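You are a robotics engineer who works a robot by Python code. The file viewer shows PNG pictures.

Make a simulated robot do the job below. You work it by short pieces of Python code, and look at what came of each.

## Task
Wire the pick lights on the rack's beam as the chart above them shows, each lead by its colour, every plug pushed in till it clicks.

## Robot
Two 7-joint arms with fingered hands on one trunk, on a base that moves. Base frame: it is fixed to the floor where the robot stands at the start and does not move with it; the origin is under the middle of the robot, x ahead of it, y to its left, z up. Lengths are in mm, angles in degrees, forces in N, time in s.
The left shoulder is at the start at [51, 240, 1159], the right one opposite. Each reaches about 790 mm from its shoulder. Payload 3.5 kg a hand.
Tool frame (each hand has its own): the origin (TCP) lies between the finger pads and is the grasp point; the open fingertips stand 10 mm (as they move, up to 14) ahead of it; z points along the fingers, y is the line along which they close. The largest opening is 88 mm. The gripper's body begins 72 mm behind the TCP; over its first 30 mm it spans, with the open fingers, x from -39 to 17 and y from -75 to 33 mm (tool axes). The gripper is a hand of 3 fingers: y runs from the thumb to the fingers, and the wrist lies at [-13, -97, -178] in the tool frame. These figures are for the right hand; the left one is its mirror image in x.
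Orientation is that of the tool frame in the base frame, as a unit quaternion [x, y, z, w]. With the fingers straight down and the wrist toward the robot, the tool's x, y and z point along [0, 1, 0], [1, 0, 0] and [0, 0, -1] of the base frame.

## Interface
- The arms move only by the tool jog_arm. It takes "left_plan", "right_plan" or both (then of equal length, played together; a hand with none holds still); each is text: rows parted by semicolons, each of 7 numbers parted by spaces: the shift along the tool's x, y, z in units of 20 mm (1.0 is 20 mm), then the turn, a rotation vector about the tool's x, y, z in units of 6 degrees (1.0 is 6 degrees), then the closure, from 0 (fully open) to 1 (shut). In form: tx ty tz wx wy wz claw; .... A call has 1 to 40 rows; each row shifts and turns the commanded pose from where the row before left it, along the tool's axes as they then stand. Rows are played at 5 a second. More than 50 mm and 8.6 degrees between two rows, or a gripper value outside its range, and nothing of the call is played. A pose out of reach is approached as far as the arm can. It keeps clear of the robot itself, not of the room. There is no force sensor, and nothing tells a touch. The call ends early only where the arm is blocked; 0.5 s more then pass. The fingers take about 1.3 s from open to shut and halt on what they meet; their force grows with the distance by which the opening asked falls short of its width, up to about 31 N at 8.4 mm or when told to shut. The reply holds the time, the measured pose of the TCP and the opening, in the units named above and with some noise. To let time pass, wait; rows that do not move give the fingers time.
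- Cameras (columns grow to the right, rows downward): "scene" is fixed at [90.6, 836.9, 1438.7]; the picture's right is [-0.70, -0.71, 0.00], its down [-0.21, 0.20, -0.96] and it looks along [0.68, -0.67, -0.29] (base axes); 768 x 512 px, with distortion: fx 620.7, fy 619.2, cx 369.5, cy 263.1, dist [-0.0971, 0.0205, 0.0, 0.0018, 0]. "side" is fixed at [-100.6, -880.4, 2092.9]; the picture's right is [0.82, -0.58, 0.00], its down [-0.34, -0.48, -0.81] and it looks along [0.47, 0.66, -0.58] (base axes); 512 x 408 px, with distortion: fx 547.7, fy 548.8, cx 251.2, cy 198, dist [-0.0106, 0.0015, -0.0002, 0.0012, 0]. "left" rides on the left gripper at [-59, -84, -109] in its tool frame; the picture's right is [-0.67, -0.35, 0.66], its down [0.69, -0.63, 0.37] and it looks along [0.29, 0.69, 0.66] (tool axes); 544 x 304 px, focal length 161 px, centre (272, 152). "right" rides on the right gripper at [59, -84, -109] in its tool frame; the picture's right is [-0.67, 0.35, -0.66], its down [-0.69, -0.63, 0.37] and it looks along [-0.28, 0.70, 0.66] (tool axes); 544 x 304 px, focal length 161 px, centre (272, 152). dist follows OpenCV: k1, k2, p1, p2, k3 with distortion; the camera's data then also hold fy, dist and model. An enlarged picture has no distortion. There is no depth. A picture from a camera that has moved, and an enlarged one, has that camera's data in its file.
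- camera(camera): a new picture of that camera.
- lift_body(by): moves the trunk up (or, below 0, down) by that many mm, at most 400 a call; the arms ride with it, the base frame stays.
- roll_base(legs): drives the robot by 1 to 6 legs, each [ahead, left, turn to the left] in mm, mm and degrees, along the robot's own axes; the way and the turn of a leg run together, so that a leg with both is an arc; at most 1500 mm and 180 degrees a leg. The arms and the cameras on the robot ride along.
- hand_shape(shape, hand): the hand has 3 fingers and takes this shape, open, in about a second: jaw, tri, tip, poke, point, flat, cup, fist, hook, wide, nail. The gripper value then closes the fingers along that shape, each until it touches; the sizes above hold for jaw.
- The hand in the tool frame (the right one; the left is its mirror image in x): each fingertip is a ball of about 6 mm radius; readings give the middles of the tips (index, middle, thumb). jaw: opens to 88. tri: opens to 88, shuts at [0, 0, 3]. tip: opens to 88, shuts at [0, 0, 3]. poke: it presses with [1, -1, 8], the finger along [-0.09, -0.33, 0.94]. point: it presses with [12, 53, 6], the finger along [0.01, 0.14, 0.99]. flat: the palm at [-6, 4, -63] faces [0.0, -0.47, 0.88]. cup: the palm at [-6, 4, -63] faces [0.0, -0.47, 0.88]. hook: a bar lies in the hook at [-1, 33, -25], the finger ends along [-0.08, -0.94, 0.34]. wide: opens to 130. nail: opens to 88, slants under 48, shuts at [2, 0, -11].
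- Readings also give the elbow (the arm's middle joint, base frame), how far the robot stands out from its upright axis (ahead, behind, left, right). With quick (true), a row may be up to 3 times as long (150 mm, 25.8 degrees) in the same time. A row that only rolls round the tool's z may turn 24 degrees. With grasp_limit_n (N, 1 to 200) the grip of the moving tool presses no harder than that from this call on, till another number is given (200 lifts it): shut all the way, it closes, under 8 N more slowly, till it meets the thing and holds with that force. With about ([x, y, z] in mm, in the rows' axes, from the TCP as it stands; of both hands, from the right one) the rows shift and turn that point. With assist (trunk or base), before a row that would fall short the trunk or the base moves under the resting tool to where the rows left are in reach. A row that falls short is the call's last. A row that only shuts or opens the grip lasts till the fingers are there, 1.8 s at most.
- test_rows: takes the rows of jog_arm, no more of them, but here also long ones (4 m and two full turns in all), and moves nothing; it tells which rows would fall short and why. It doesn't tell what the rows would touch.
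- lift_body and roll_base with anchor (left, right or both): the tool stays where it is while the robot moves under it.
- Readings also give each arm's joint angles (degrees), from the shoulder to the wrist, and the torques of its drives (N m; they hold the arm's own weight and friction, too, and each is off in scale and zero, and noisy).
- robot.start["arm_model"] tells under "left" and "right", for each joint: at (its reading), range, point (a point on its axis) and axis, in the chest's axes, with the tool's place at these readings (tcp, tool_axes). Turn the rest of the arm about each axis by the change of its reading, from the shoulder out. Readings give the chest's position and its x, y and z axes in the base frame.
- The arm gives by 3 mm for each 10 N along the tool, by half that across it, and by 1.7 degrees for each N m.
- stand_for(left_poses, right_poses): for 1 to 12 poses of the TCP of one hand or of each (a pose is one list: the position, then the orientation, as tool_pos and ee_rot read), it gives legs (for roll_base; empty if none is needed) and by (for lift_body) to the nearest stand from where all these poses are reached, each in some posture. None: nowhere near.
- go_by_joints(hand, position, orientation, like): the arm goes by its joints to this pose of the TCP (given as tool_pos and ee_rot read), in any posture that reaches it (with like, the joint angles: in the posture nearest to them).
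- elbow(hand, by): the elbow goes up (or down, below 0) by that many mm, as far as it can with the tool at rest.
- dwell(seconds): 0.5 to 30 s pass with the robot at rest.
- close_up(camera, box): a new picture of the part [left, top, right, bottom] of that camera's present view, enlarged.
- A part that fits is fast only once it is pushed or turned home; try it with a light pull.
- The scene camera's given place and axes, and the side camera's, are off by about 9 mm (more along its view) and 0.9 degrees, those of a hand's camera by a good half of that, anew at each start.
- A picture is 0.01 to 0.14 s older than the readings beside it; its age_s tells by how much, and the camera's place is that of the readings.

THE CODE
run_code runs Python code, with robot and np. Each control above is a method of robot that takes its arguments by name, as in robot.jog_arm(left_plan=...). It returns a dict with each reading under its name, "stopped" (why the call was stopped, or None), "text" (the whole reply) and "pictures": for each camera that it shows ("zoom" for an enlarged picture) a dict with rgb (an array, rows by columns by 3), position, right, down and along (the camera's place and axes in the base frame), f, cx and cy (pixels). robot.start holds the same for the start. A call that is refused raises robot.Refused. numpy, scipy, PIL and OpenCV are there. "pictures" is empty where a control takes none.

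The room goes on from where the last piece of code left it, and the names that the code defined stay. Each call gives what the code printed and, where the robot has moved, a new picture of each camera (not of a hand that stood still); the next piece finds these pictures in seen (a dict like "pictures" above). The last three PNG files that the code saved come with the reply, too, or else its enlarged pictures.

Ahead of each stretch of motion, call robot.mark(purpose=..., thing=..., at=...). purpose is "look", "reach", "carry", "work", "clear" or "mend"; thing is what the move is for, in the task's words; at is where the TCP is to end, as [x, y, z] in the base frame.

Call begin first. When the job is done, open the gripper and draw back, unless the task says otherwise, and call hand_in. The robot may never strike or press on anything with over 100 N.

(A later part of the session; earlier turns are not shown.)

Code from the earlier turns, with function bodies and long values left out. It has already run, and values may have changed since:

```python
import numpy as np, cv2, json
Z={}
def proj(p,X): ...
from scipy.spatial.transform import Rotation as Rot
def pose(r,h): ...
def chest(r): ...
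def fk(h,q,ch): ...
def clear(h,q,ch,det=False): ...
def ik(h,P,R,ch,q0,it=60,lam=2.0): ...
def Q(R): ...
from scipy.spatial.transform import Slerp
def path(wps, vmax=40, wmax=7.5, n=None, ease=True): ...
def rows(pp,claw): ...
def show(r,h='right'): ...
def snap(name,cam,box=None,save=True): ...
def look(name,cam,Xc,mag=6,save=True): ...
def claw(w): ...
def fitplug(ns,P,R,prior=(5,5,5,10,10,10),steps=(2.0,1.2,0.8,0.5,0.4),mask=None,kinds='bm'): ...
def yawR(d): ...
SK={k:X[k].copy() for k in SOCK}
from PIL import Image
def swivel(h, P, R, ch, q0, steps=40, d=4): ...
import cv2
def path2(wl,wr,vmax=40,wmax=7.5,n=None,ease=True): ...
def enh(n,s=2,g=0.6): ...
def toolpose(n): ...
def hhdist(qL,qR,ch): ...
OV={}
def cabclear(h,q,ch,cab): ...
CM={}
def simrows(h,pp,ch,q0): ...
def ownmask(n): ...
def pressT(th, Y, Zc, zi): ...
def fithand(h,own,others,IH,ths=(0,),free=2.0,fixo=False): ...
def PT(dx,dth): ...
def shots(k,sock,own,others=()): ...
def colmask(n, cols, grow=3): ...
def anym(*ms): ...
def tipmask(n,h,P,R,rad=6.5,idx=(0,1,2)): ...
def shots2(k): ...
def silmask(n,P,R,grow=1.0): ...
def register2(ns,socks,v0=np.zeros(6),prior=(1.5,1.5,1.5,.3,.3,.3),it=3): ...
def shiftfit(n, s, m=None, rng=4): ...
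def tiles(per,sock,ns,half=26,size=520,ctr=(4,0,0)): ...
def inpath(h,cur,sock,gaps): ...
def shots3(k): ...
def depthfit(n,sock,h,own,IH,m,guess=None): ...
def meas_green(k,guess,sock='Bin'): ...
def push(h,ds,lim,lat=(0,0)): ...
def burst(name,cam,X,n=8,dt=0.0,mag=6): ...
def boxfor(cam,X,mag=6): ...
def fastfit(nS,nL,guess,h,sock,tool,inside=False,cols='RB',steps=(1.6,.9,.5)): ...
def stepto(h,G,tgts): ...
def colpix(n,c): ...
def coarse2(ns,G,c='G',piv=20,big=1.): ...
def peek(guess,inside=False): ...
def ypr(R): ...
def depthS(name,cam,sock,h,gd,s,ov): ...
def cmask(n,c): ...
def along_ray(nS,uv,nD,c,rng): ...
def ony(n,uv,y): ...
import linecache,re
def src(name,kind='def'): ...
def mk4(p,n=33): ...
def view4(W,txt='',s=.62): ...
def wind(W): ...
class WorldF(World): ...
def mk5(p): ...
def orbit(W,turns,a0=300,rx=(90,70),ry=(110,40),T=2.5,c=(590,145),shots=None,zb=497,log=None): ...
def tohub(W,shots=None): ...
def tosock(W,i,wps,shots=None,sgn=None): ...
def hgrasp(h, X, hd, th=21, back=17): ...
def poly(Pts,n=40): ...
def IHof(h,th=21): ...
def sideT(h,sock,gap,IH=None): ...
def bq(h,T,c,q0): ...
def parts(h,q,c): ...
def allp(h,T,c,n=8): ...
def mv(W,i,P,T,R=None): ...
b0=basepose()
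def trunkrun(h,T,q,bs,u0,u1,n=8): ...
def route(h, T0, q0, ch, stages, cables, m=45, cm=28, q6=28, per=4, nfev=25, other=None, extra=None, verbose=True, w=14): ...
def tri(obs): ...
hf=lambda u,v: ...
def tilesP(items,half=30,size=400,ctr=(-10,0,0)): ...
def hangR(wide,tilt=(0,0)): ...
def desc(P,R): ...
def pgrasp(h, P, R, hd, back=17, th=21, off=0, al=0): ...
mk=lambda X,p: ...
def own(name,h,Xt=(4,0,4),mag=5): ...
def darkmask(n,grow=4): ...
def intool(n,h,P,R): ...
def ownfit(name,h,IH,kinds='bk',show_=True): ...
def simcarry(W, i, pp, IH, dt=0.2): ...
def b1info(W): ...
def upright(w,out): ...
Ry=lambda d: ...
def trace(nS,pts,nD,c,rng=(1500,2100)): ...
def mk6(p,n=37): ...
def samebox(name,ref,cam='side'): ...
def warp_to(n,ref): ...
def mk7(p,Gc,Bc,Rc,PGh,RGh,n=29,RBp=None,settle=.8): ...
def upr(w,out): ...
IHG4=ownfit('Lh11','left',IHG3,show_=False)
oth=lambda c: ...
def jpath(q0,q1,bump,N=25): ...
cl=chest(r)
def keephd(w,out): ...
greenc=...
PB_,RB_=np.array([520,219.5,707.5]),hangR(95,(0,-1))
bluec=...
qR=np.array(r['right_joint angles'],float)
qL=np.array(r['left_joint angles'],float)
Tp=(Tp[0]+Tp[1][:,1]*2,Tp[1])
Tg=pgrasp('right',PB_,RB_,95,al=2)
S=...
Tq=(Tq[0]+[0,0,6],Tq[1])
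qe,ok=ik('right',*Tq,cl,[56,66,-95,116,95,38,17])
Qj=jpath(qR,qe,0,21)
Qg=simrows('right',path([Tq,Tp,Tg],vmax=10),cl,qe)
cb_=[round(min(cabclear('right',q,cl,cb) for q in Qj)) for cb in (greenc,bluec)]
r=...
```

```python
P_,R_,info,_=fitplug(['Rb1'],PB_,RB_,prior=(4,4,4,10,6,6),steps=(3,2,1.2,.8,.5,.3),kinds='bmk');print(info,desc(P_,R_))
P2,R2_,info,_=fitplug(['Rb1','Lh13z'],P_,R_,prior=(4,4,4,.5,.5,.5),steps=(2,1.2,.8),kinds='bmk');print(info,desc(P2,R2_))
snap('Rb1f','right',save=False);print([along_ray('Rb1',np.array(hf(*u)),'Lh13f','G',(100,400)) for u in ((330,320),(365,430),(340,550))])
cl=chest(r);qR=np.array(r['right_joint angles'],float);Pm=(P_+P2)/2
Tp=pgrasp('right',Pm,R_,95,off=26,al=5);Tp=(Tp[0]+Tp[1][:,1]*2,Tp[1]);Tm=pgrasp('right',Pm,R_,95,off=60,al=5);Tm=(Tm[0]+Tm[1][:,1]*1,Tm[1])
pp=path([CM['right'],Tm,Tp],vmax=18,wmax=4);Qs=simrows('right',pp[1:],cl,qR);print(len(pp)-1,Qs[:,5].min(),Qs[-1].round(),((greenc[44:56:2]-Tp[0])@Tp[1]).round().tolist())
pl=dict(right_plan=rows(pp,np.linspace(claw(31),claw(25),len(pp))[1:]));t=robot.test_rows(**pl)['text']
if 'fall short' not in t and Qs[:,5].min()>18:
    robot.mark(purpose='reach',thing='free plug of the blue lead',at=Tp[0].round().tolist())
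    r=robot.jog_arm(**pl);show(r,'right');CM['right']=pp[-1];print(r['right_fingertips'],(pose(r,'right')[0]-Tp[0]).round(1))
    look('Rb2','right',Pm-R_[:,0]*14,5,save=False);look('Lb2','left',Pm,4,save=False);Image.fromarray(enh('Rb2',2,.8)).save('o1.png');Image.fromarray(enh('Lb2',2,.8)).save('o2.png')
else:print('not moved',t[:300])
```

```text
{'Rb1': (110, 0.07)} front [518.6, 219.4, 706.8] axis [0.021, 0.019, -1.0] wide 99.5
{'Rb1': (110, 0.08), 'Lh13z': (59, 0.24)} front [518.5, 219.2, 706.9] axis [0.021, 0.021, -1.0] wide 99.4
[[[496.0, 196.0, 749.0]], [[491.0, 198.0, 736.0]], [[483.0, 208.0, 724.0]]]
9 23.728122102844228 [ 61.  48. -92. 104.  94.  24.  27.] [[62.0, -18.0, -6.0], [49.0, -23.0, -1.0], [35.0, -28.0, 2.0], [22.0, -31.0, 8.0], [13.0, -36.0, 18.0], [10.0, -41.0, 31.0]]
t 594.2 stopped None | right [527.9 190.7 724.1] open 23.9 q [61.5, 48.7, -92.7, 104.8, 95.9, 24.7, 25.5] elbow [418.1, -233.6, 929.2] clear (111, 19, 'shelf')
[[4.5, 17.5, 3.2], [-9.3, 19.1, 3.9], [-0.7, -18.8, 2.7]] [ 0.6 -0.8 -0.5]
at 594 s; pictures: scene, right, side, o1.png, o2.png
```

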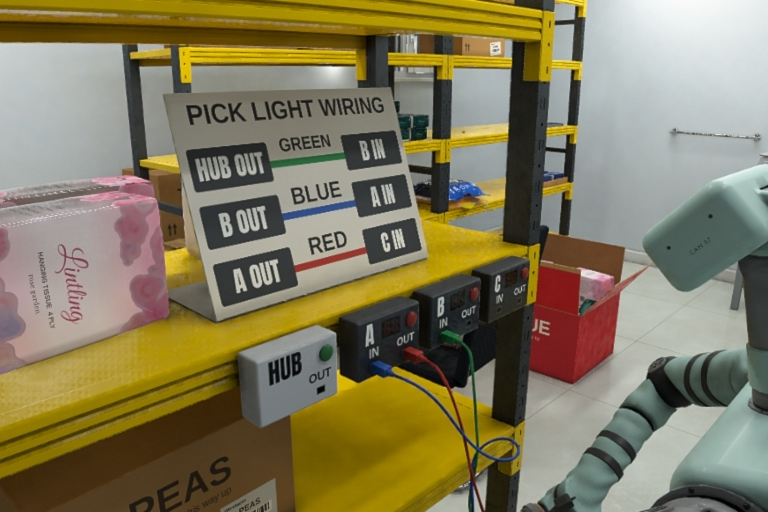

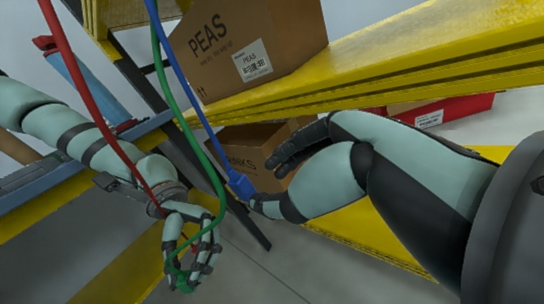

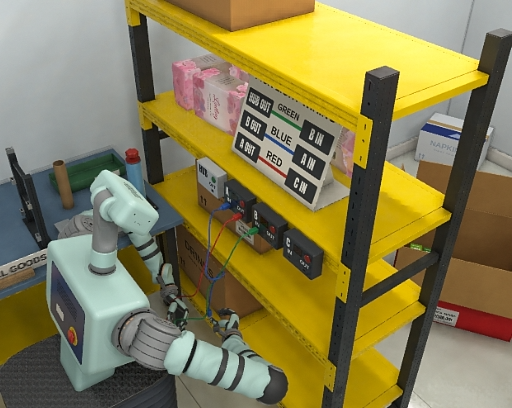

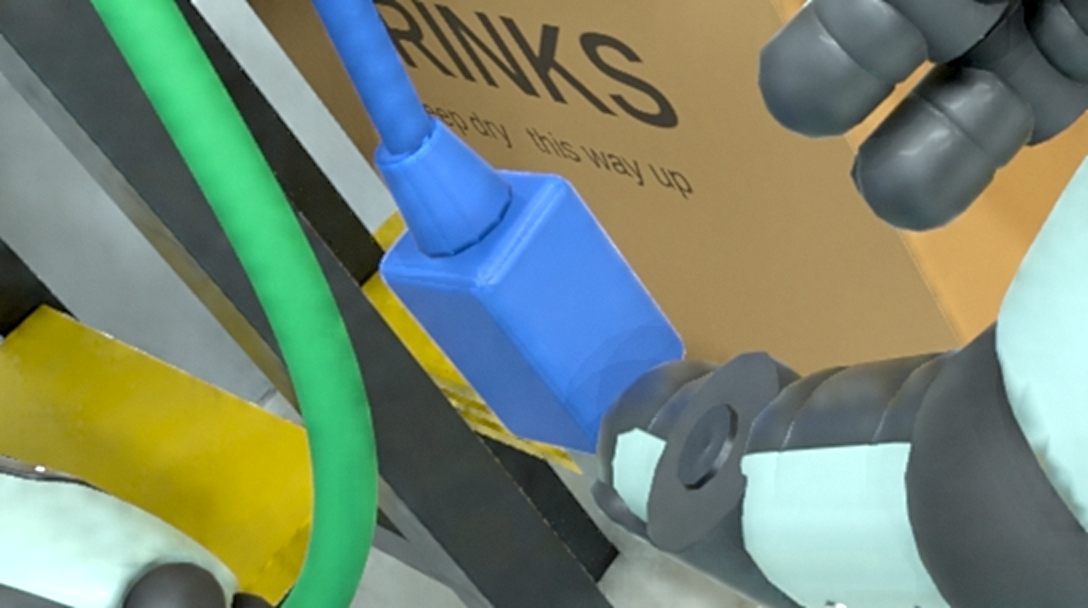

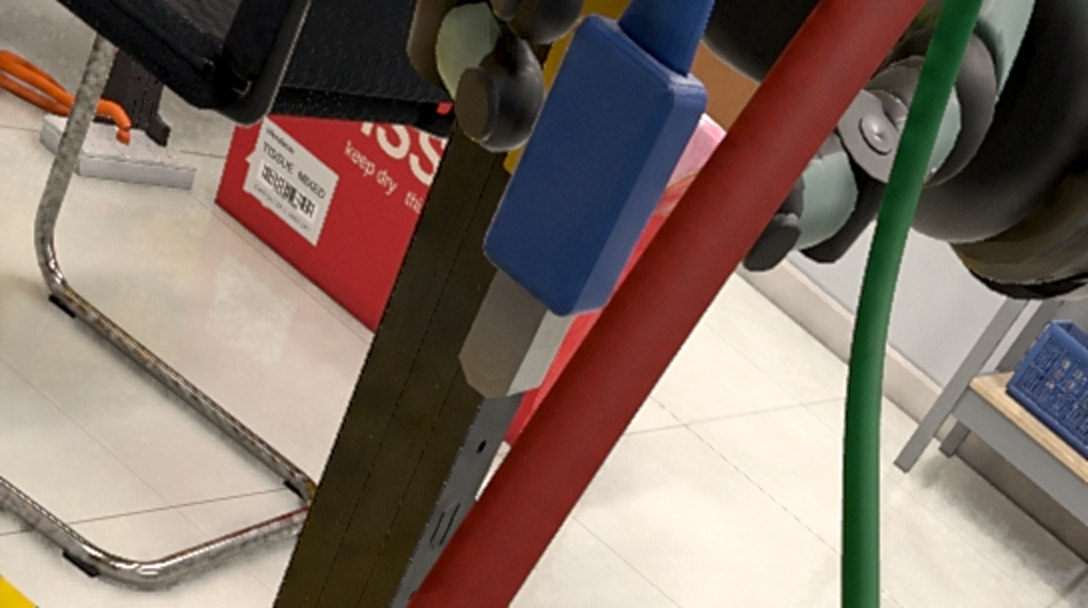

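```python
dm=darkmask('Rb2');tm=tipmask('Rb2','right',*toolpose('Rb2'),7.5,(2,))
P_,R_,info,_=fitplug(['Rb2'],Pm,R_,prior=(3,3,3,4,4,4),steps=(3,2,1.2,.8,.5,.3),kinds='bk',mask=lambda X,p:tm(*proj(p,X)));print(info,desc(P_,R_));intool('Rb2','right',P_,R_)
Image.fromarray(tilesP([('Rb2',P_,R_)],30,size=500)).save('o2.png')
TR=toolpose('Rb2');Tg=pgrasp('right',P_,R_,95,al=0);rel=(TR[1].T@(Tg[0]-TR[0]),TR[1].T@Tg[1]);Tc=(CM['right'][0]+CM['right'][1]@rel[0],CM['right'][1]@rel[1]);print(rel[0].round(1),Rot.from_matrix(rel[1]).as_rotvec(degrees=True).round(1),Tc[0].round(1))
if info['Rb2'][0]>40 and info['Rb2'][1]<.1 and np.linalg.norm(P_-Pm)<4:
    pp=path([CM['right'],Tc],n=4);robot.mark(purpose='reach',thing='free plug of the blue lead',at=Tc[0].round().tolist())
    r=robot.jog_arm(right_plan=rows(pp,claw(25)));show(r,'right');CM['right']=pp[-1];print(r['right_fingertips'])
    T_=pose(r,'right');IHB=ownfit('Rb3','right',(T_[1].T@(P_-T_[0]),T_[1].T@R_));print(IHof('right')[0])
```

```text
{'Rb2': (64, 0.04)} front [518.3, 221.1, 707.5] axis [0.041, 0.06, -0.997] wide 98.1
in tool [-4.7 -2.2 34.7] theta 22.7 axis y 0.033 wide y 0.108 tips in plug [[-20.0, -23.0, -23.2], [-7.0, -24.6, -27.7], [-16.6, 13.0, -29.6]]
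[10.8 -3.1 25.2] [-6.4  1.8  0.6] [517.5 217.3 726. ]
t 595.2 stopped None | right [516.7 216.8 726.7] open 23.9 q [59.4, 44.1, -93.2, 106.8, 106.7, 35.5, 7.4] elbow [413.8, -216.5, 911.7] clear (127, 19, 'shelf')
[[4.5, 17.5, 3.2], [-9.3, 19.1, 3.9], [-0.7, -18.8, 2.7]]
{'Rb3': (41, 0.03)} front [521.0, 224.6, 705.4] axis [0.095, 0.096, -0.991] wide 97.7
in tool [-17.4   2.9  13.6] theta 22.9 axis y 0.055 wide y 0.016 tips in plug [[-23.4, -15.9, -0.8], [-10.3, -16.8, -5.5], [-20.8, 20.6, -3.8]]
[-15.87   0.     9.09]
at 595 s; pictures: scene, right, side, o2.png, o1.png
```

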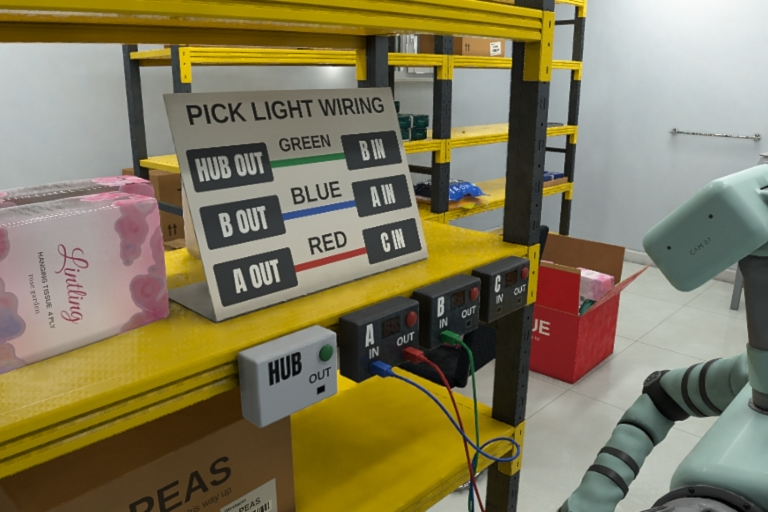

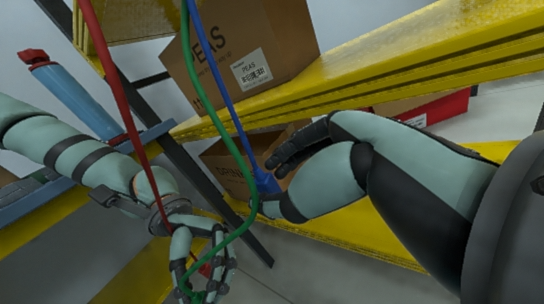

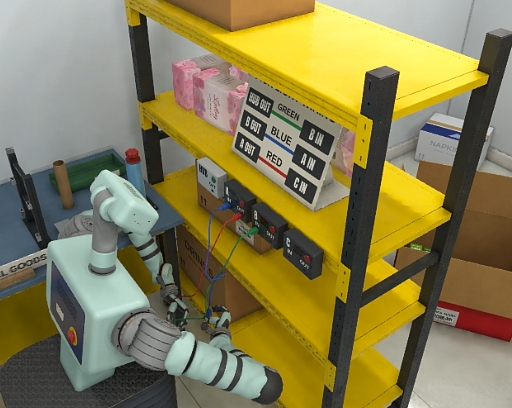

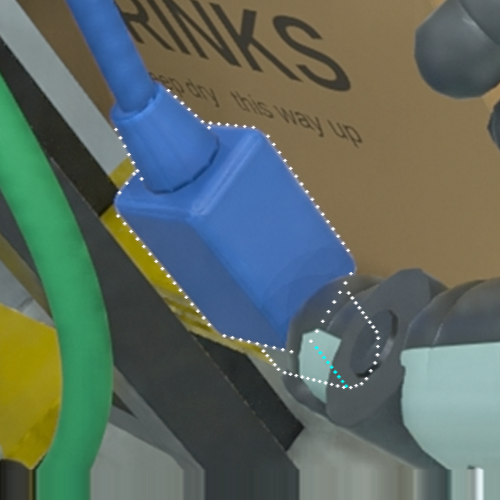

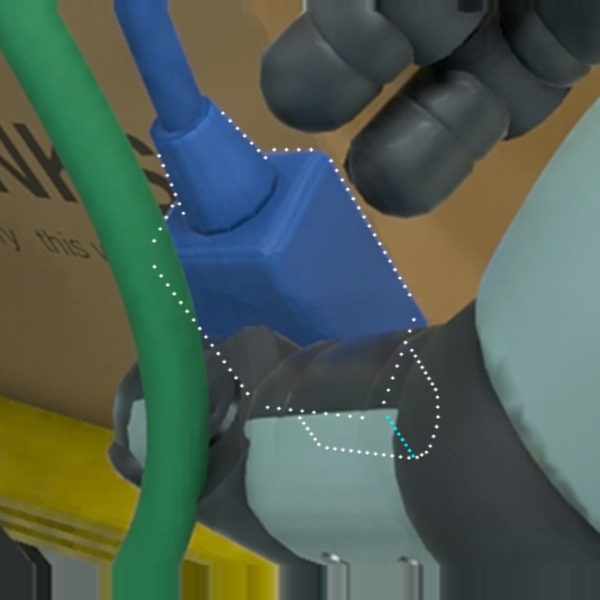

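```python
look('Lb3','left',Pm,4,save=False)
res_={}
for n in ('Lb2','Lb3'):
    mr=anym(colmask(n,'RG'),darkmask(n,2));Pa,Ra,info,_=fitplug([n],Pm,R_,prior=(3,3,3,4,4,4),steps=(3,2,1.2,.8,.5,.3),kinds='bmk',mask=lambda X,p:mr(*proj(p,X)));print(info,desc(Pa,Ra));res_[n]=(Pa,Ra)
mr=anym(colmask('Rb3','G'),darkmask('Rb3'));P3,R3,info,_=fitplug(['Rb3'],P_,R_,prior=(1.5,1.5,1.5,2,2,2),steps=(2,1.2,.8,.5,.3),kinds='bk',mask=lambda X,p:mr(*proj(p,X)));print(info,desc(P3,R3));intool('Rb3','right',P3,R3);intool('Rb3','right',P_,R_)
Image.fromarray(np.hstack([tilesP([('Rb3',P3,R3),('Lb3',*res_['Lb3'])],34,size=600)])).save('o1.png')
Image.fromarray(cv2.resize((warp_to('Lb2','Lb3')*.5+Z['Lb3']['rgb']*.5).astype(np.uint8),None,fx=2,fy=2)).save('o2.png')
```

```text
{'Lb2': (47, 0.05)} front [519.4, 219.2, 707.4] axis [0.042, -0.023, -0.999] wide 97.5
{'Lb3': (52, 0.06)} front [519.5, 219.1, 707.2] axis [0.039, -0.018, -0.999] wide 97.5
{'Rb3': (33, 0.05)} front [518.9, 222.1, 706.2] axis [0.051, 0.051, -0.997] wide 97.9
in tool [-17.2   0.6  11.3] theta 20.6 axis y 0.005 wide y 0.011 tips in plug [[-23.1, -17.0, 0.3], [-9.9, -18.6, -3.9], [-18.6, 19.2, -2.4]]
in tool [-16.2  -0.1  10. ] theta 21.2 axis y -0.004 wide y 0.008 tips in plug [[-21.8, -17.5, 1.3], [-8.7, -19.2, -3.0], [-17.0, 18.7, -1.3]]
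at 595 s; pictures: o1.png, o2.png
```

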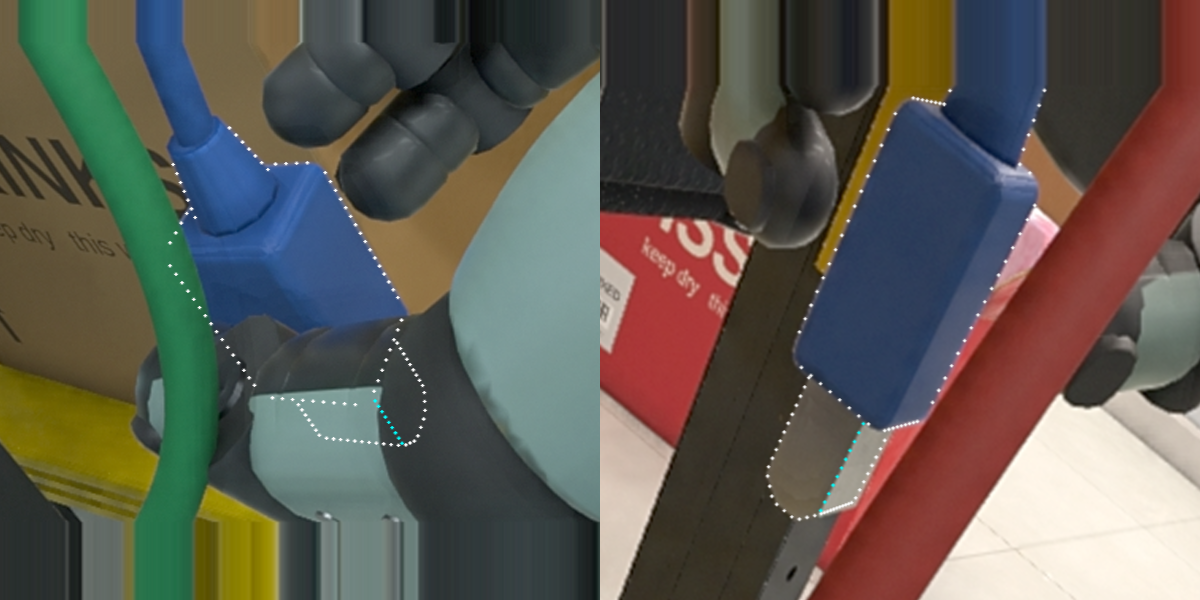

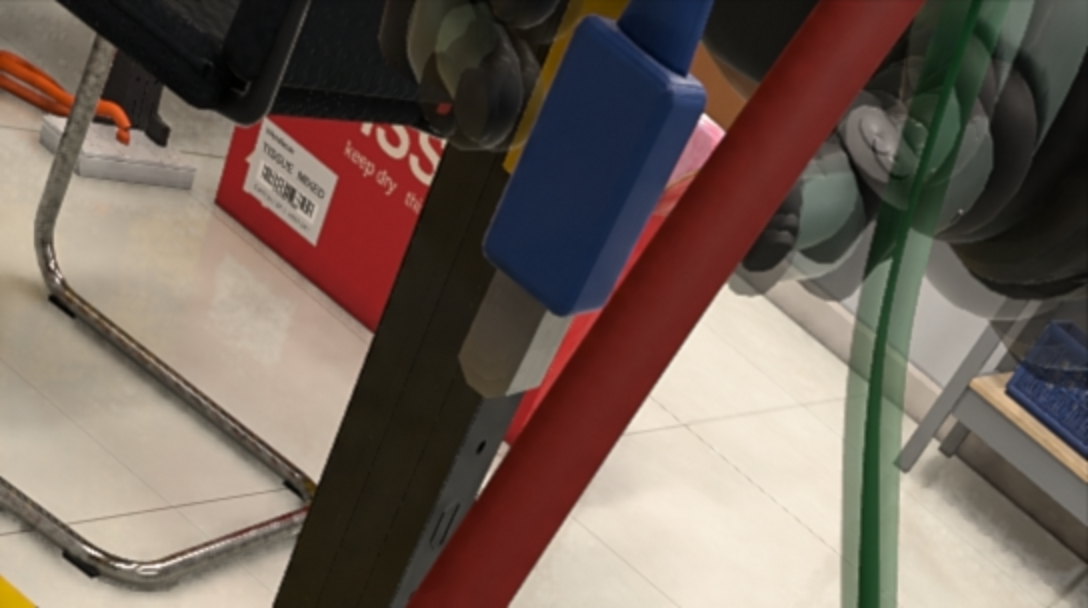

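```python
r=robot.jog_arm(right_plan='0 0 0 0 0 0 1',grasp_limit_n=14);show(r,'right');print(r['right_fingertips'],r['left_fingertips'])
def ownfit(name,h,IH,kinds='bk',show_=True,cols='',pri=(2,2,2,3,5,3)):
    T=own(name,h);dm=anym(darkmask(name),colmask(name,cols)) if cols else darkmask(name);P0=T[0]+T[1]@IH[0];R0=T[1]@IH[1]
    P,R,info,_=fitplug([name],P0,R0,prior=pri,steps=(3,2,1.2,.8,.5,.3),kinds=kinds,mask=lambda X,p:dm(*proj(p,X)));print(info,desc(P,R));o=intool(name,h,P,R)
    if show_:Image.fromarray(tilesP([(name,P,R)],30,size=600)).save('o1.png')
    return o
T3=toolpose('Rb3');IHB=ownfit('Rb4','right',(T3[1].T@(P_-T3[0]),T3[1].T@R_),cols='G')
look('Lb4','left',Pm,4,save=False);Image.fromarray(cv2.resize(Z['Lb4']['rgb'],None,fx=2,fy=2)).save('o2.png')
```

```text
t 596.3 stopped None | right [516.9 216.4 726.7] open 8.7 q [59.4, 44.2, -93.2, 106.8, 106.6, 35.5, 7.4] elbow [413.8, -216.5, 911.7] clear (126, 19, 'shelf')
[[5.0, 11.4, 3.4], [-9.8, 10.2, 2.8], [0.1, -11.1, 1.9]] [[-5.5, 9.0, 4.7], [9.3, 10.2, 3.3], [-0.7, -11.0, 2.3]]
{'Rb4': (13, 0.04)} front [516.9, 218.5, 707.2] axis [-0.008, -0.007, -1.0] wide 100.8
in tool [-17.   -2.    8.2] theta 17.9 axis y -0.063 wide y -0.043 tips in plug [[-23.2, -12.1, 1.6], [-9.3, -11.5, -3.5], [-17.6, 10.2, -0.4]]
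at 596 s; pictures: scene, right, side, o1.png, o2.png
```

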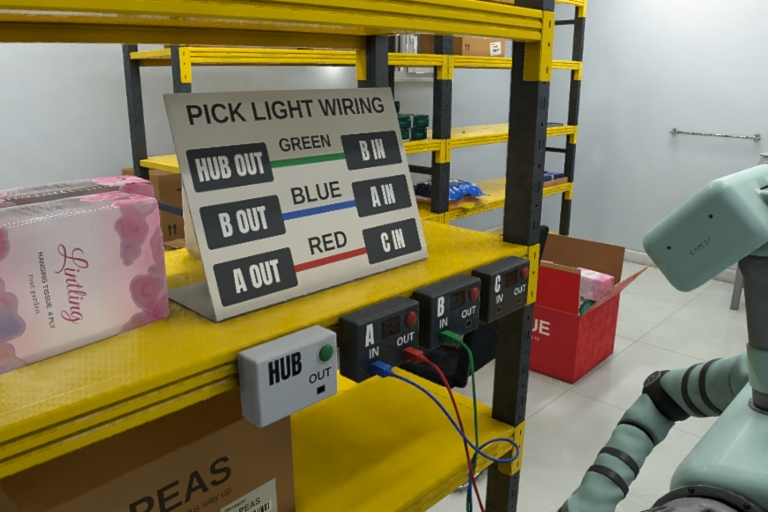

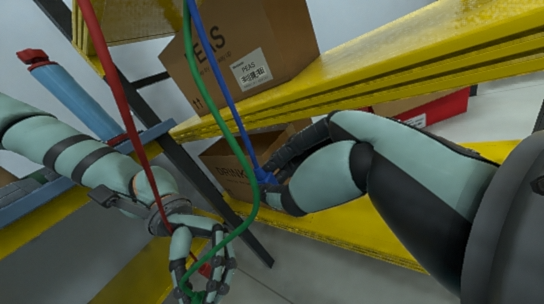

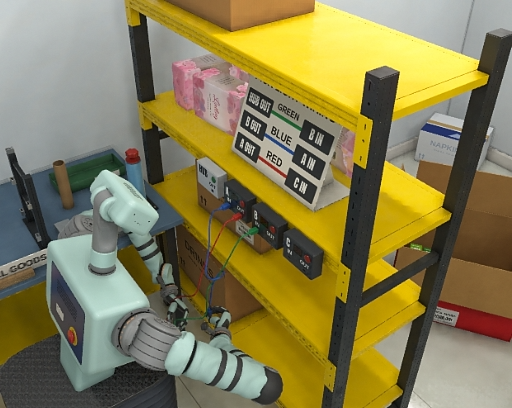

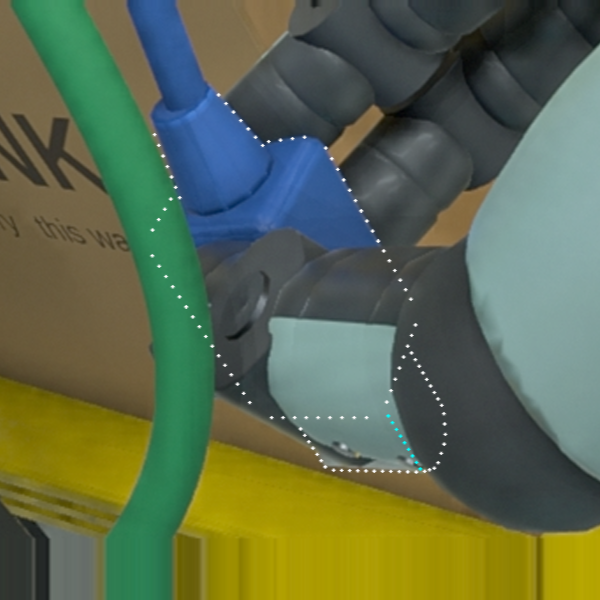

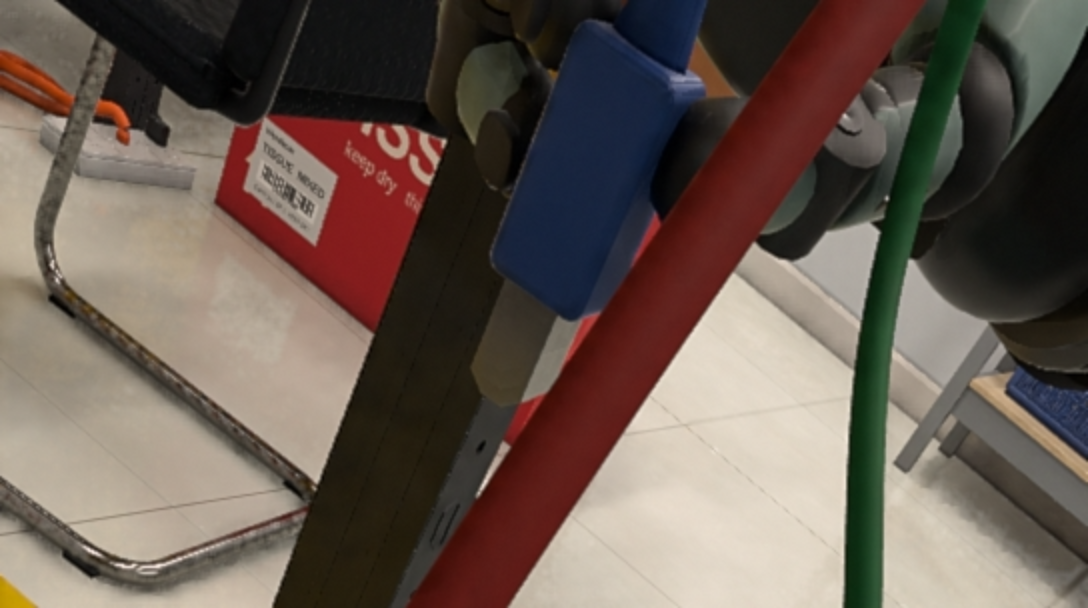

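```python
cl=chest(r);qR=np.array(r['right_joint angles'],float);qL=np.array(r['left_joint angles'],float);IHB=(np.array([-16.3,-.5,9]),IHof('right',20.5)[1])
TB=sideT('right','Bout',25,IHB);slR=Slerp([0,1],Rot.from_matrix([CM['right'][1],TB[1]]));sR=lambda t:slR(t).as_matrix()
st=[('w',(np.array([538,165,735.]),sR(.08)),.08,.03),('w',(np.array([562,125,770.]),sR(.45)),.05,.015),('w',(np.array([575,115,812.]),sR(.85)),.08,.03),('t',b0,157,240),('w',(np.array([585,80,1000.]),sR(.95)),.02,.015),('w',TB,None,None)]
WlR,outR=route('right',CM['right'],qR,cl,st,[greenc[:56]],m=40,cm=20,per=2,q6=28)
T0=CM['left']
st=[('w',(np.array([500,288,605.]),yawR(8)@T0[1]),.03,.015),('w',(np.array([560,272,595.]),yawR(14)@T0[1]),.05,.015),('w',(np.array([598,262,600.]),yawR(22)@T0[1]),.1,.015)]
WlL,outL=route('left',T0,qL,cl,st,[],m=35,per=2,extra=upr,q6=25)
```

```text
[54, 51, -90, 108, 92, 42, 6] [538, 165, 735] z [0.03, 0.94, -0.34] el [391, -249, 913] (114, 19, 'shelf') [33]
   [52, 56, -86, 107, 72, 50, -1] [562, 126, 770] z [0.2, 0.91, -0.36] el [378, -272, 927] (113, 19, 'shelf') [77]
   [53, 58, -83, 105, 53, 57, -8] [575, 115, 813] z [0.32, 0.9, -0.31] el [379, -278, 938] (135, 14, 'shelf') [72]
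   [53, 56, -84, 100, 52, 58, -5] [575, 115, 859] z [0.32, 0.9, -0.31] el [371, -269, 988] (149, 19, 'lights') [54]
   [52, 53, -86, 96, 52, 59, -2] [575, 115, 902] z [0.32, 0.9, -0.31] el [363, -262, 1035] (112, 19, 'lights') [40]
   [55, 60, -81, 100, 43, 68, -3] [585, 86, 994] z [0.36, 0.93, -0.13] el [361, -283, 1068] (55, 19, 'lights') [50]
   [59, 63, -77, 100, 36, 74, -3] [594, 70, 1067] z [0.35, 0.94, -0.0] el [365, -289, 1093] (46, 19, 'lights') [59]
   [64, 51, -107, 79, 5, 38, 110] [498, 288, 607] z [-0.59, -0.68, -0.44] el [419, 582, 942] (48, 8, 'bench') []
   [64, 45, -103, 70, 9, 34, 113] [559, 272, 596] z [-0.48, -0.73, -0.49] el [428, 558, 928] (63, 7, 'bench') []
   [65, 43, -101, 65, 11, 33, 114] [597, 262, 600] z [-0.4, -0.77, -0.49] el [434, 545, 923] (63, 12, 'shelf') []
at 596 s; pictures: none, as the robot has not moved
```

```python
a,b=path2([CM['left']]+WlL,[CM['right']]+WlR[:3],vmax=15,wmax=6)
Qa=simrows('left',a[1:],cl,qL);Qb=simrows('right',b[1:],cl,qR);print(len(a)-1,min(clear('left',q,cl) for q in Qa),min(clear('right',q,cl) for q in Qb),Qa[:,5].min(),Qb[:,5].min(),min(hhdist(x,y,cl) for x,y in zip(Qa,Qb)))
pl=dict(left_plan=rows(a,1),right_plan=rows(b,1));t=robot.test_rows(**pl)['text']
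if 'fall short' not in t:
    robot.mark(purpose='carry',thing='free plugs of the blue and green leads',at=b[-1][0].round().tolist())
    r=robot.jog_arm(**pl);show(r,'left');show(r,'right');CM['left']=a[-1];CM['right']=b[-1];print(r['left_fingertips'],r['right_fingertips'])
else:print(t[:400])
look('Dh14','side',[550,200,780],3.5,save=False);OV['Dh14']=OV['Da5'];Image.fromarray(enh('Dh14',2,.8)).save('o2.png')
```

```text
14 38.4625822919447 109.67431772054277 32.52702295273817 35.923944932203696 157.0118722496104
t 599.7 stopped None | left [596.6 264.4 600.8] open 7.2 q [65.0, 43.7, -101.3, 66.1, 11.3, 32.5, 114.7] elbow [432.6, 547.6, 930.3] clear (64, 12, 'shelf')
t 599.7 stopped None | right [575.9 115.1 814.3] open 7.9 q [53.2, 58.0, -82.4, 105.4, 53.4, 56.1, -7.9] elbow [379.5, -279.7, 935.7] clear (137, 14, 'shelf')
[[-5.5, 9.0, 4.7], [9.3, 10.2, 3.3], [-0.7, -11.0, 2.3]] [[5.4, 10.6, 2.8], [-8.5, 9.9, 4.4], [1.2, -11.3, 1.5]]
at 600 s; pictures: scene, right, left, side, o2.png
```

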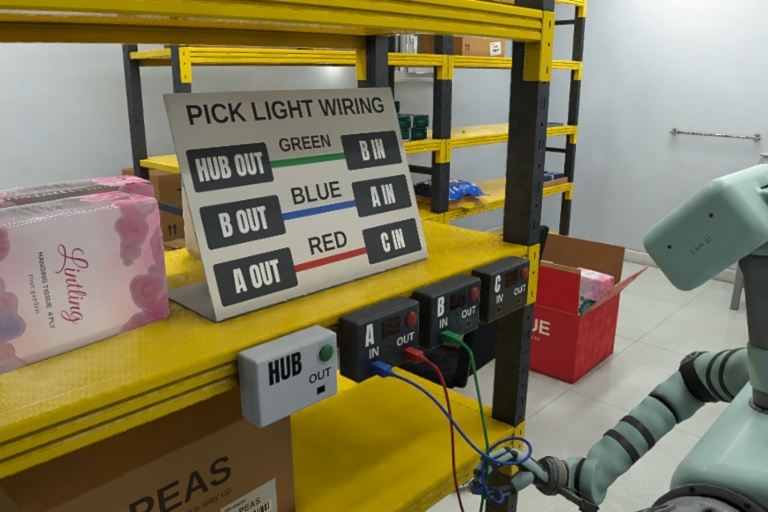

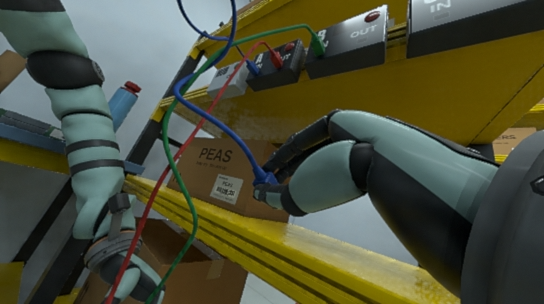

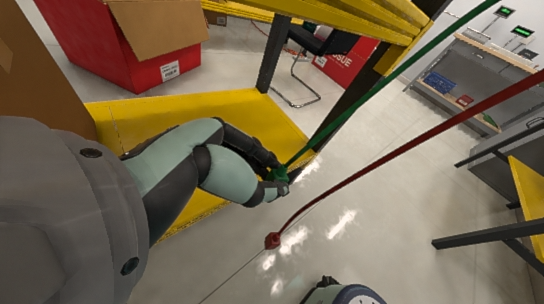

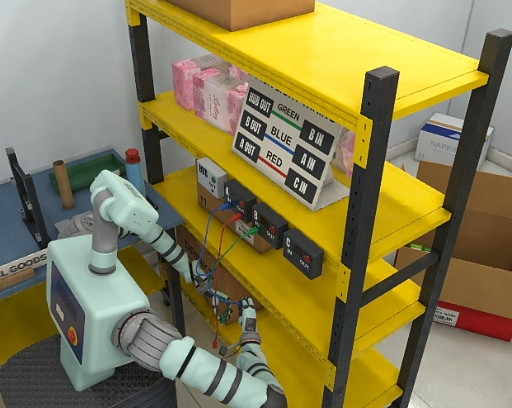

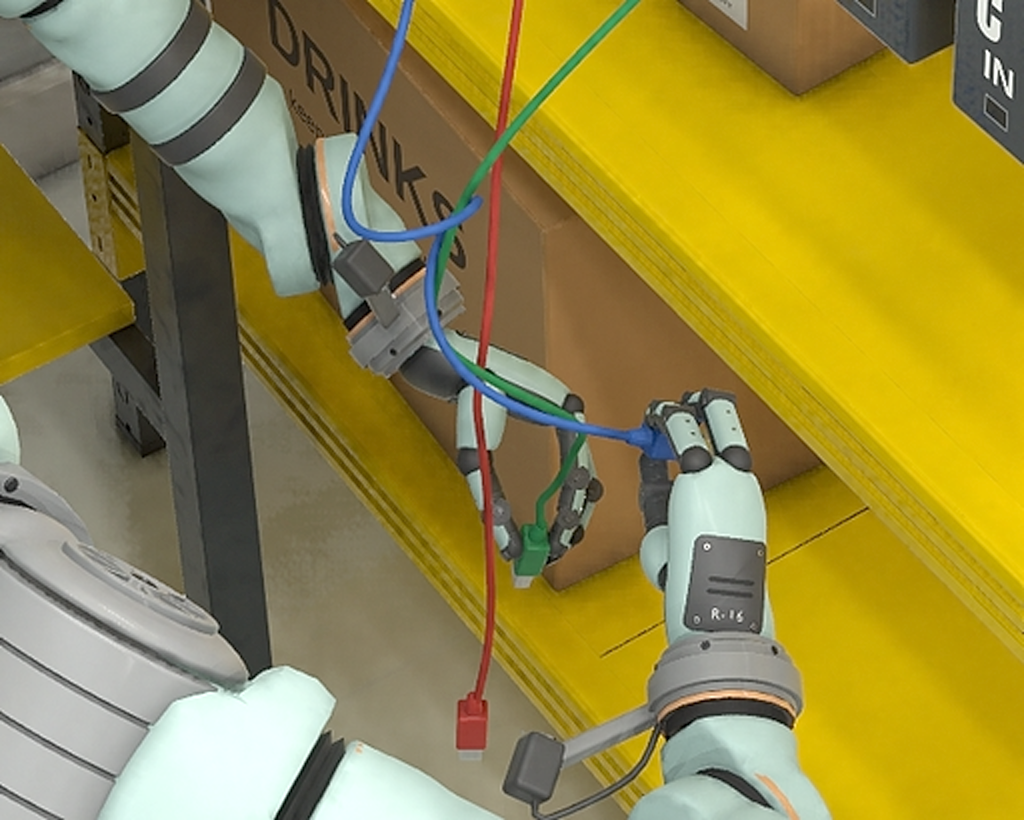

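```python
snap('Rh14f','right',save=False);snap('Lh14f','left',save=False);snap('Sh14f','scene',save=False);OV['Sh14f']=OV['Sg5'];look('Sh14','scene',[530,180,930],3,save=False);OV['Sh14']=OV['Sg5']
print('green');trace('Dh14',[(600,35),(520,125),(465,200),(443,270),(450,335),(500,380),(560,410),(580,440),(560,480)],'Rh14f','G')
print('blue');trace('Dh14',[(395,40),(355,160),(350,220),(400,237),(460,218),(478,200),(432,280),(445,345),(500,398),(560,422),(610,433)],'Sh14','B')
print('red');trace('Dh14',[(510,60),(495,200),(484,340),(483,450)],'Rh14f','R');trace('Dh14',[(484,470),(490,600),(480,680)],'Lh14f','R')
IHG5=ownfit('Lh14','left',IHG4,show_=False);IHB2=ownfit('Rh14','right',IHB,cols='G')
```

```text
green
   (600, 35) [[574.0, 156.0, 1027.0]]
   (520, 125) [[544.0, 174.0, 979.0], [665.0, 373.0, 769.0]]
   (465, 200) [[523.0, 188.0, 936.0], [594.0, 309.0, 804.0]]
   (443, 270) [[516.0, 198.0, 889.0], [543.0, 246.0, 836.0], [550.0, 257.0, 823.0]]
   (450, 335) [[508.0, 181.0, 867.0], [528.0, 217.0, 826.0]]
   (500, 380) [[501.0, 129.0, 886.0], [545.0, 202.0, 800.0]]
   (560, 410) [[509.0, 93.0, 894.0], [572.0, 195.0, 770.0], [627.0, 283.0, 662.0], [642.0, 306.0, 633.0], [658.0, 331.0, 603.0]]
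   (580, 440) [[509.0, 78.0, 889.0], [585.0, 198.0, 739.0], [598.0, 218.0, 714.0]]
   (560, 480) [[498.0, 78.0, 871.0], [545.0, 153.0, 776.0], [591.0, 227.0, 682.0]]
blue
   (395, 40) [[524.0, 243.0, 988.0]]
   (355, 160) [[471.0, 189.0, 985.0], [486.0, 217.0, 956.0], [496.0, 237.0, 936.0], [503.0, 249.0, 924.0]]
   (350, 220) [[465.0, 186.0, 957.0], [485.0, 223.0, 917.0], [489.0, 231.0, 909.0]]
   (400, 237) [[475.0, 161.0, 961.0], [487.0, 183.0, 937.0], [505.0, 215.0, 902.0], [508.0, 221.0, 896.0]]
   (460, 218) [[502.0, 158.0, 959.0], [518.0, 185.0, 929.0], [524.0, 196.0, 918.0]]
   (478, 200) [[522.0, 176.0, 945.0], [529.0, 187.0, 933.0]]
   (432, 280) [[480.0, 146.0, 944.0], [489.0, 162.0, 927.0], [508.0, 195.0, 890.0], [511.0, 201.0, 884.0]]
   (445, 345) [[502.0, 175.0, 869.0], [505.0, 182.0, 862.0]]
   (500, 398) [[517.0, 156.0, 844.0]]
   (560, 422) [[533.0, 133.0, 838.0], [540.0, 143.0, 826.0]]
   (610, 433) [[521.0, 74.0, 890.0], [531.0, 89.0, 871.0], [553.0, 123.0, 827.0], [557.0, 129.0, 820.0]]
red
   (510, 60) [[568.0, 220.0, 970.0]]
   (495, 200) [[558.0, 221.0, 891.0]]
   (484, 340) [[542.0, 211.0, 820.0]]
   (483, 450) []
   (484, 470) [[561.0, 249.0, 689.0]]
   (490, 600) [[568.0, 261.0, 579.0], [571.0, 267.0, 571.0]]
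   (480, 680) []
{'Lh14': (25, 0.01)} front [594.3, 266.3, 582.8] axis [-0.13, 0.222, -0.966] wide 66.0
in tool [15.  1.  9.] theta 21.1 axis y 0.033 wide y 0.036 tips in plug [[-20.4, -8.8, -3.0], [-7.0, -9.3, 3.6], [-17.4, 11.5, 0.2]]
{'Rh14': (33, 0.04)} front [591.0, 113.5, 801.5] axis [0.863, -0.121, -0.49] wide -93.3
in tool [-16.8  -3.6   7.5] theta 18.5 axis y -0.070 wide y -0.043 tips in plug [[-23.5, 12.4, -3.1], [-9.8, 12.8, -0.2], [-18.4, -9.0, 0.4]]
at 603 s; pictures: o1.png
```

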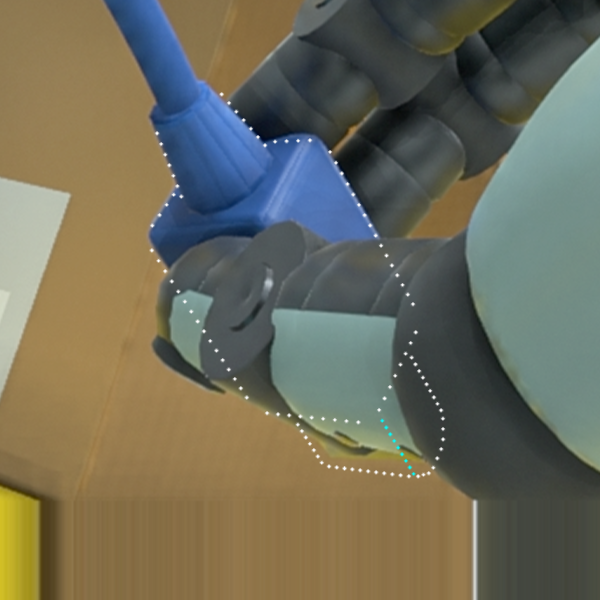

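```python
snap('Lh15f','left',save=False);look('Dh15','side',[550,200,780],3.5,save=False);OV['Dh15']=OV['Da5']
m=cmask('Dh15','R');pts=[]
for v in (20,70,120,170,220,270,310,335):
    xs=np.nonzero(m[v,150:330])[0]
    if len(xs):pts.append((2*(150+xs.mean())+.5,2*v+.5))
snap('Rh15f','right',save=False);trace('Dh15',[(round(a),round(b)) for a,b in pts[:5]],'Rh15f','R');trace('Dh15',[(round(a),round(b)) for a,b in pts[4:]],'Lh15f','R')
redc=poly([[614.9,223.6,1066],[598,222,1060],[586,220,1046],[568,220,970],[558,221,891],[548,218,820],[558,235,700],[566,245,580],[567,247,470]],50)
bluec=poly([[614.7,287.6,1066],[592,286,1062],[558,262,1030],[524,243,988],[486,217,956],[470,190,945],[487,183,937],[510,172,940],[529,187,933],[508,195,890],[504,180,865],[517,156,844]],60)
IHG=(np.array([14.5,.6,8.7]),IHof('left',22)[1]);TH=sideT('left','hub',22,IHG);T0=CM['left'];slL=Slerp([0,1],Rot.from_matrix([T0[1],TH[1]]));sL=lambda t:slL(t).as_matrix()
cl=chest(r);qL=np.array(r['left_joint angles'],float)
st=[('t',b0,157,240),('w',(np.array([590,305,790.]),sL(.15)),.03,.015),('w',(np.array([585,355,900.]),sL(.55)),.03,.015),('w',(np.array([585,385,1020.]),sL(.93)),.03,.02),('w',TH,None,None)]
WlL,outL=route('left',T0,qL,cl,st,[redc,bluec],m=38,cm=35,per=2,q6=28)
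```

```text
(516, 40) [[567.0, 213.0, 987.0]]
   (498, 240) [[547.0, 202.0, 887.0], [548.0, 204.0, 885.0], [551.0, 208.0, 880.0], [557.0, 218.0, 869.0], [558.0, 220.0, 867.0]]
   (488, 340) [[542.0, 207.0, 823.0]]
   (494, 440) [[522.0, 172.0, 800.0], [526.0, 178.0, 792.0], [530.0, 186.0, 783.0], [532.0, 188.0, 780.0], [533.0, 190.0, 777.0], [534.0, 192.0, 775.0], [536.0, 195.0, 772.0], [537.0, 197.0, 769.0], [539.0, 200.0, 766.0], [540.0, 202.0, 763.0], [542.0, 204.0, 760.0], [576.0, 262.0, 689.0]]
   (514, 540) [[501.0, 123.0, 792.0], [524.0, 161.0, 743.0]]
   (514, 540) [[564.0, 228.0, 655.0]]
   (526, 620) [[571.0, 232.0, 589.0]]
   (528, 670) [[571.0, 232.0, 551.0]]
   [63, 37, -104, 56, 10, 38, 116] [597, 262, 645] z [-0.4, -0.77, -0.49] el [419, 522, 968] (40, 19, 'shelf') [20, 174]
   [61, 33, -106, 48, 9, 43, 117] [597, 262, 689] z [-0.4, -0.77, -0.49] el [407, 504, 1008] (31, 19, 'shelf') [26, 154]
   [54, 49, -89, 65, 9, 55, 92] [591, 305, 790] z [-0.29, -0.89, -0.36] el [371, 584, 1028] (63, 12, 'bench') [82, 156]
   [46, 62, -73, 79, 9, 66, 65] [587, 352, 899] z [-0.07, -0.95, -0.31] el [326, 639, 1051] (51, 12, 'bench') [118, 134]
   [40, 69, -56, 89, 10, 74, 39] [584, 381, 1013] z [0.18, -0.97, -0.19] el [295, 665, 1070] (41, 19, 'lights') [145, 83]
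   [36, 66, -46, 92, 14, 76, 22] [598, 386, 1066] z [0.38, -0.93, 0.0] el [289, 661, 1054] (45, 19, 'lights') [151, 86]
at 603 s; pictures: 1676_zoom.png
```

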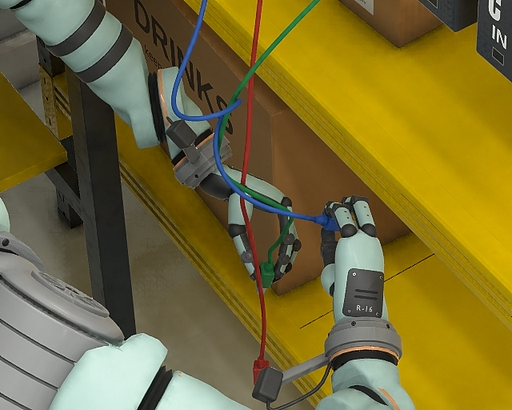

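```python
robot.mark(purpose='carry',thing='green plug to HUB OUT',at=TH[0].round().tolist())
r=robot.lift_body(by=85);show(r,'left');show(r,'right');print(r['trunk travel left (down, up)'])
for h in CM:CM[h]=(CM[h][0]+[0,0,85],CM[h][1])
ch=chest(r);qL=np.array(r['left_joint angles'],float);qR=np.array(r['right_joint angles'],float)
TRw=(np.array([574,146,905.]),sR(.92))
a,b=path2([CM['left']]+WlL[1:],[CM['right'],TRw],vmax=24,wmax=6)
Qa=simrows('left',a[1:],ch,qL);Qb=simrows('right',b[1:],ch,qR);mc=min(clear('left',q,ch) for q in Qa);print(len(a)-1,mc,min(clear('right',q,ch) for q in Qb),Qa[:,5].min(),Qb[:,5].min(),min(hhdist(x,y,ch) for x,y in zip(Qa,Qb)),Qa[-1].round())
pl=dict(left_plan=rows(a,1),right_plan=rows(b,1));t=robot.test_rows(**pl)['text']
if 'fall short' not in t and mc>24:
    r=robot.jog_arm(**pl);show(r,'left');show(r,'right');CM['left']=a[-1];CM['right']=b[-1];print(r['left_fingertips'],r['right_fingertips'])
else:print('not moved',t[:400])
look('Dh16','side',[570,260,980],4,save=False);OV['Dh16']=OV['Da5'];Image.fromarray(enh('Dh16',2,.8)).save('o2.png')
```

```text
t 604.3 stopped None | left [596.2 264.5 683. ] open 7.2 q [59.5, 34.4, -102.7, 50.3, 5.6, 41.2, 118.5] elbow [403.5, 510.4, 1006.8] clear (35, 19, 'shelf')
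t 604.3 stopped None | right [576.2 115.3 897.7] open 7.5 q [34.9, 48.5, -61.8, 96.1, 33.8, 42.6, 15.0] elbow [307.2, -264.6, 977.1] clear (115, 19, 'lights')
[-240.0, 214.0]
21 32.2163931035476 115.14490473606176 42.94136795663019 43.92988604020704 259.6545214933771 [ 32.  65. -41.  92.  11.  74.  24.]
t 609.4 stopped None | left [ 597.6  386.6 1065.3] open 7.2 q [30.9, 64.6, -38.3, 93.2, 10.7, 72.5, 25.5] elbow [279.2, 663.0, 1041.8] clear (47, 5, 'frame')
t 609.4 stopped None | right [574.1 147.  906. ] open 7.5 q [37.6, 36.3, -62.6, 79.2, 13.1, 69.0, 6.0] elbow [327.9, -208.2, 948.7] clear (123, 19, 'lights')
[[-5.5, 9.0, 4.7], [9.7, 11.5, 3.4], [-0.5, -11.0, 1.6]] [[6.0, 8.8, 3.2], [-8.5, 9.9, 4.4], [-0.5, -12.3, 3.0]]
at 610 s; pictures: scene, right, left, side, o2.png
```

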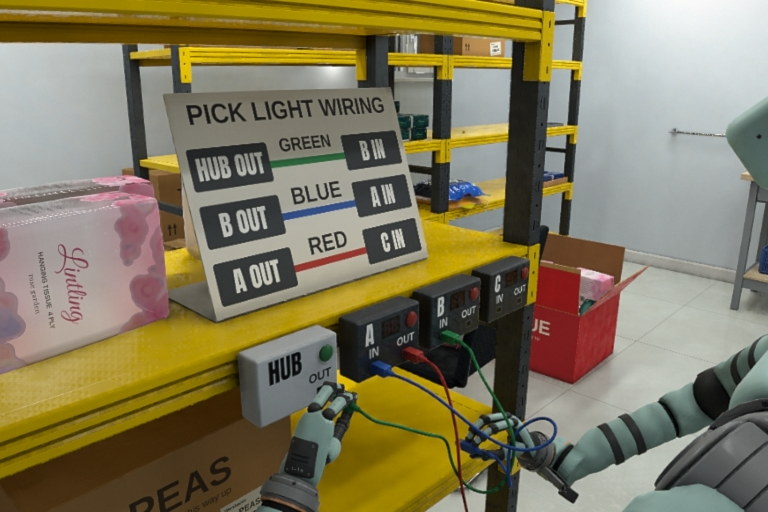

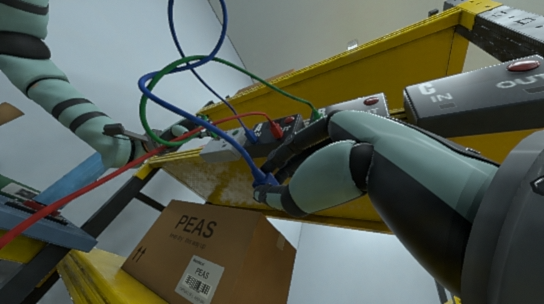

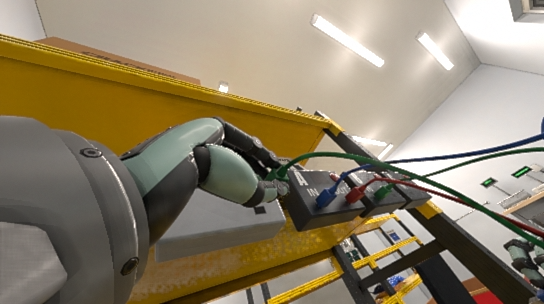

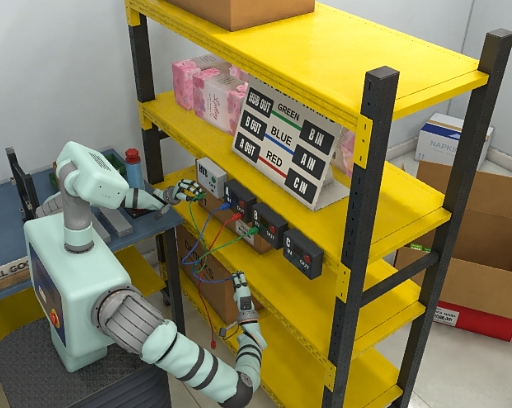

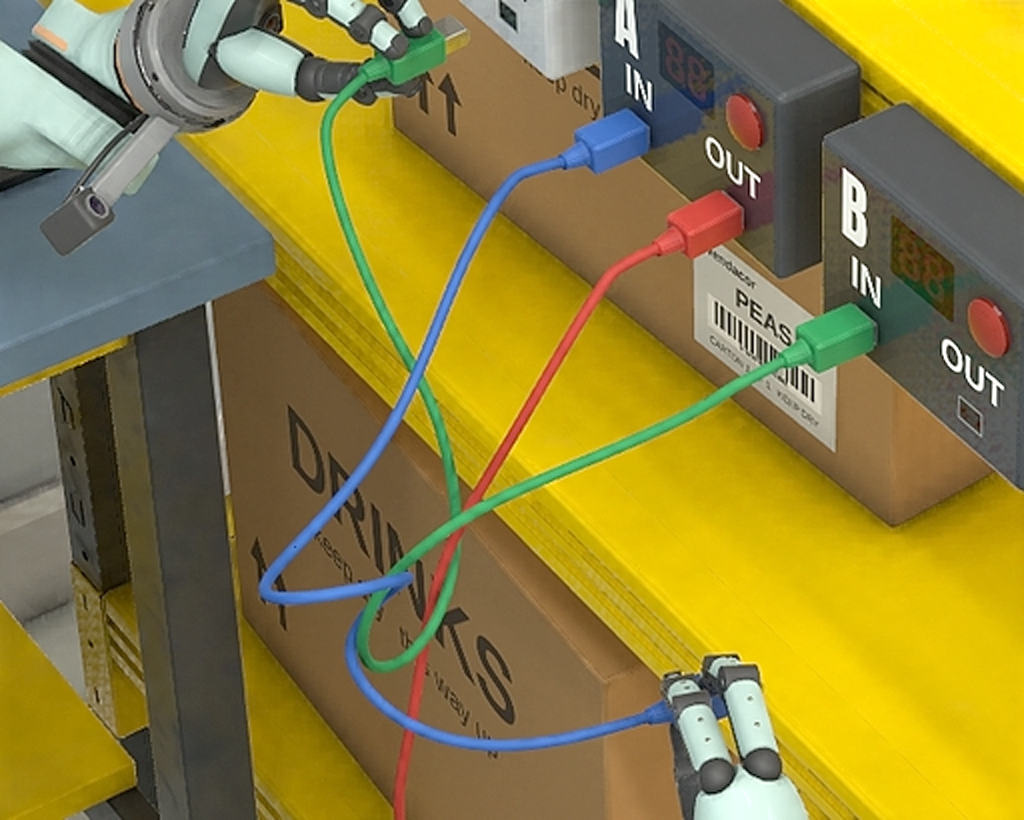

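```python
X=SK['hub']-[18,0,0]
look('Dg1','side',X,6,save=False);OV['Dg1']=OV['Da5'];look('Rg1','right',X,6,save=False);look('Lg1','left',X,4,save=False);look('Sg1h','scene',X,6,save=False);OV['Sg1h']=OV['Sg5']
T=pose(r,'left');Pp=T[0]+T[1]@IHG[0];Rp=T[1]@IHG[1]
Image.fromarray(np.vstack([tiles({n:(Pp,Rp) for n in ns},'hub',ns,45,620,(5,0,0)) for ns in (['Dg1','Rg1'],['Lg1','Sg1h'])])).save('o1.png')
```

```text
at 614 s; pictures: o1.png
```

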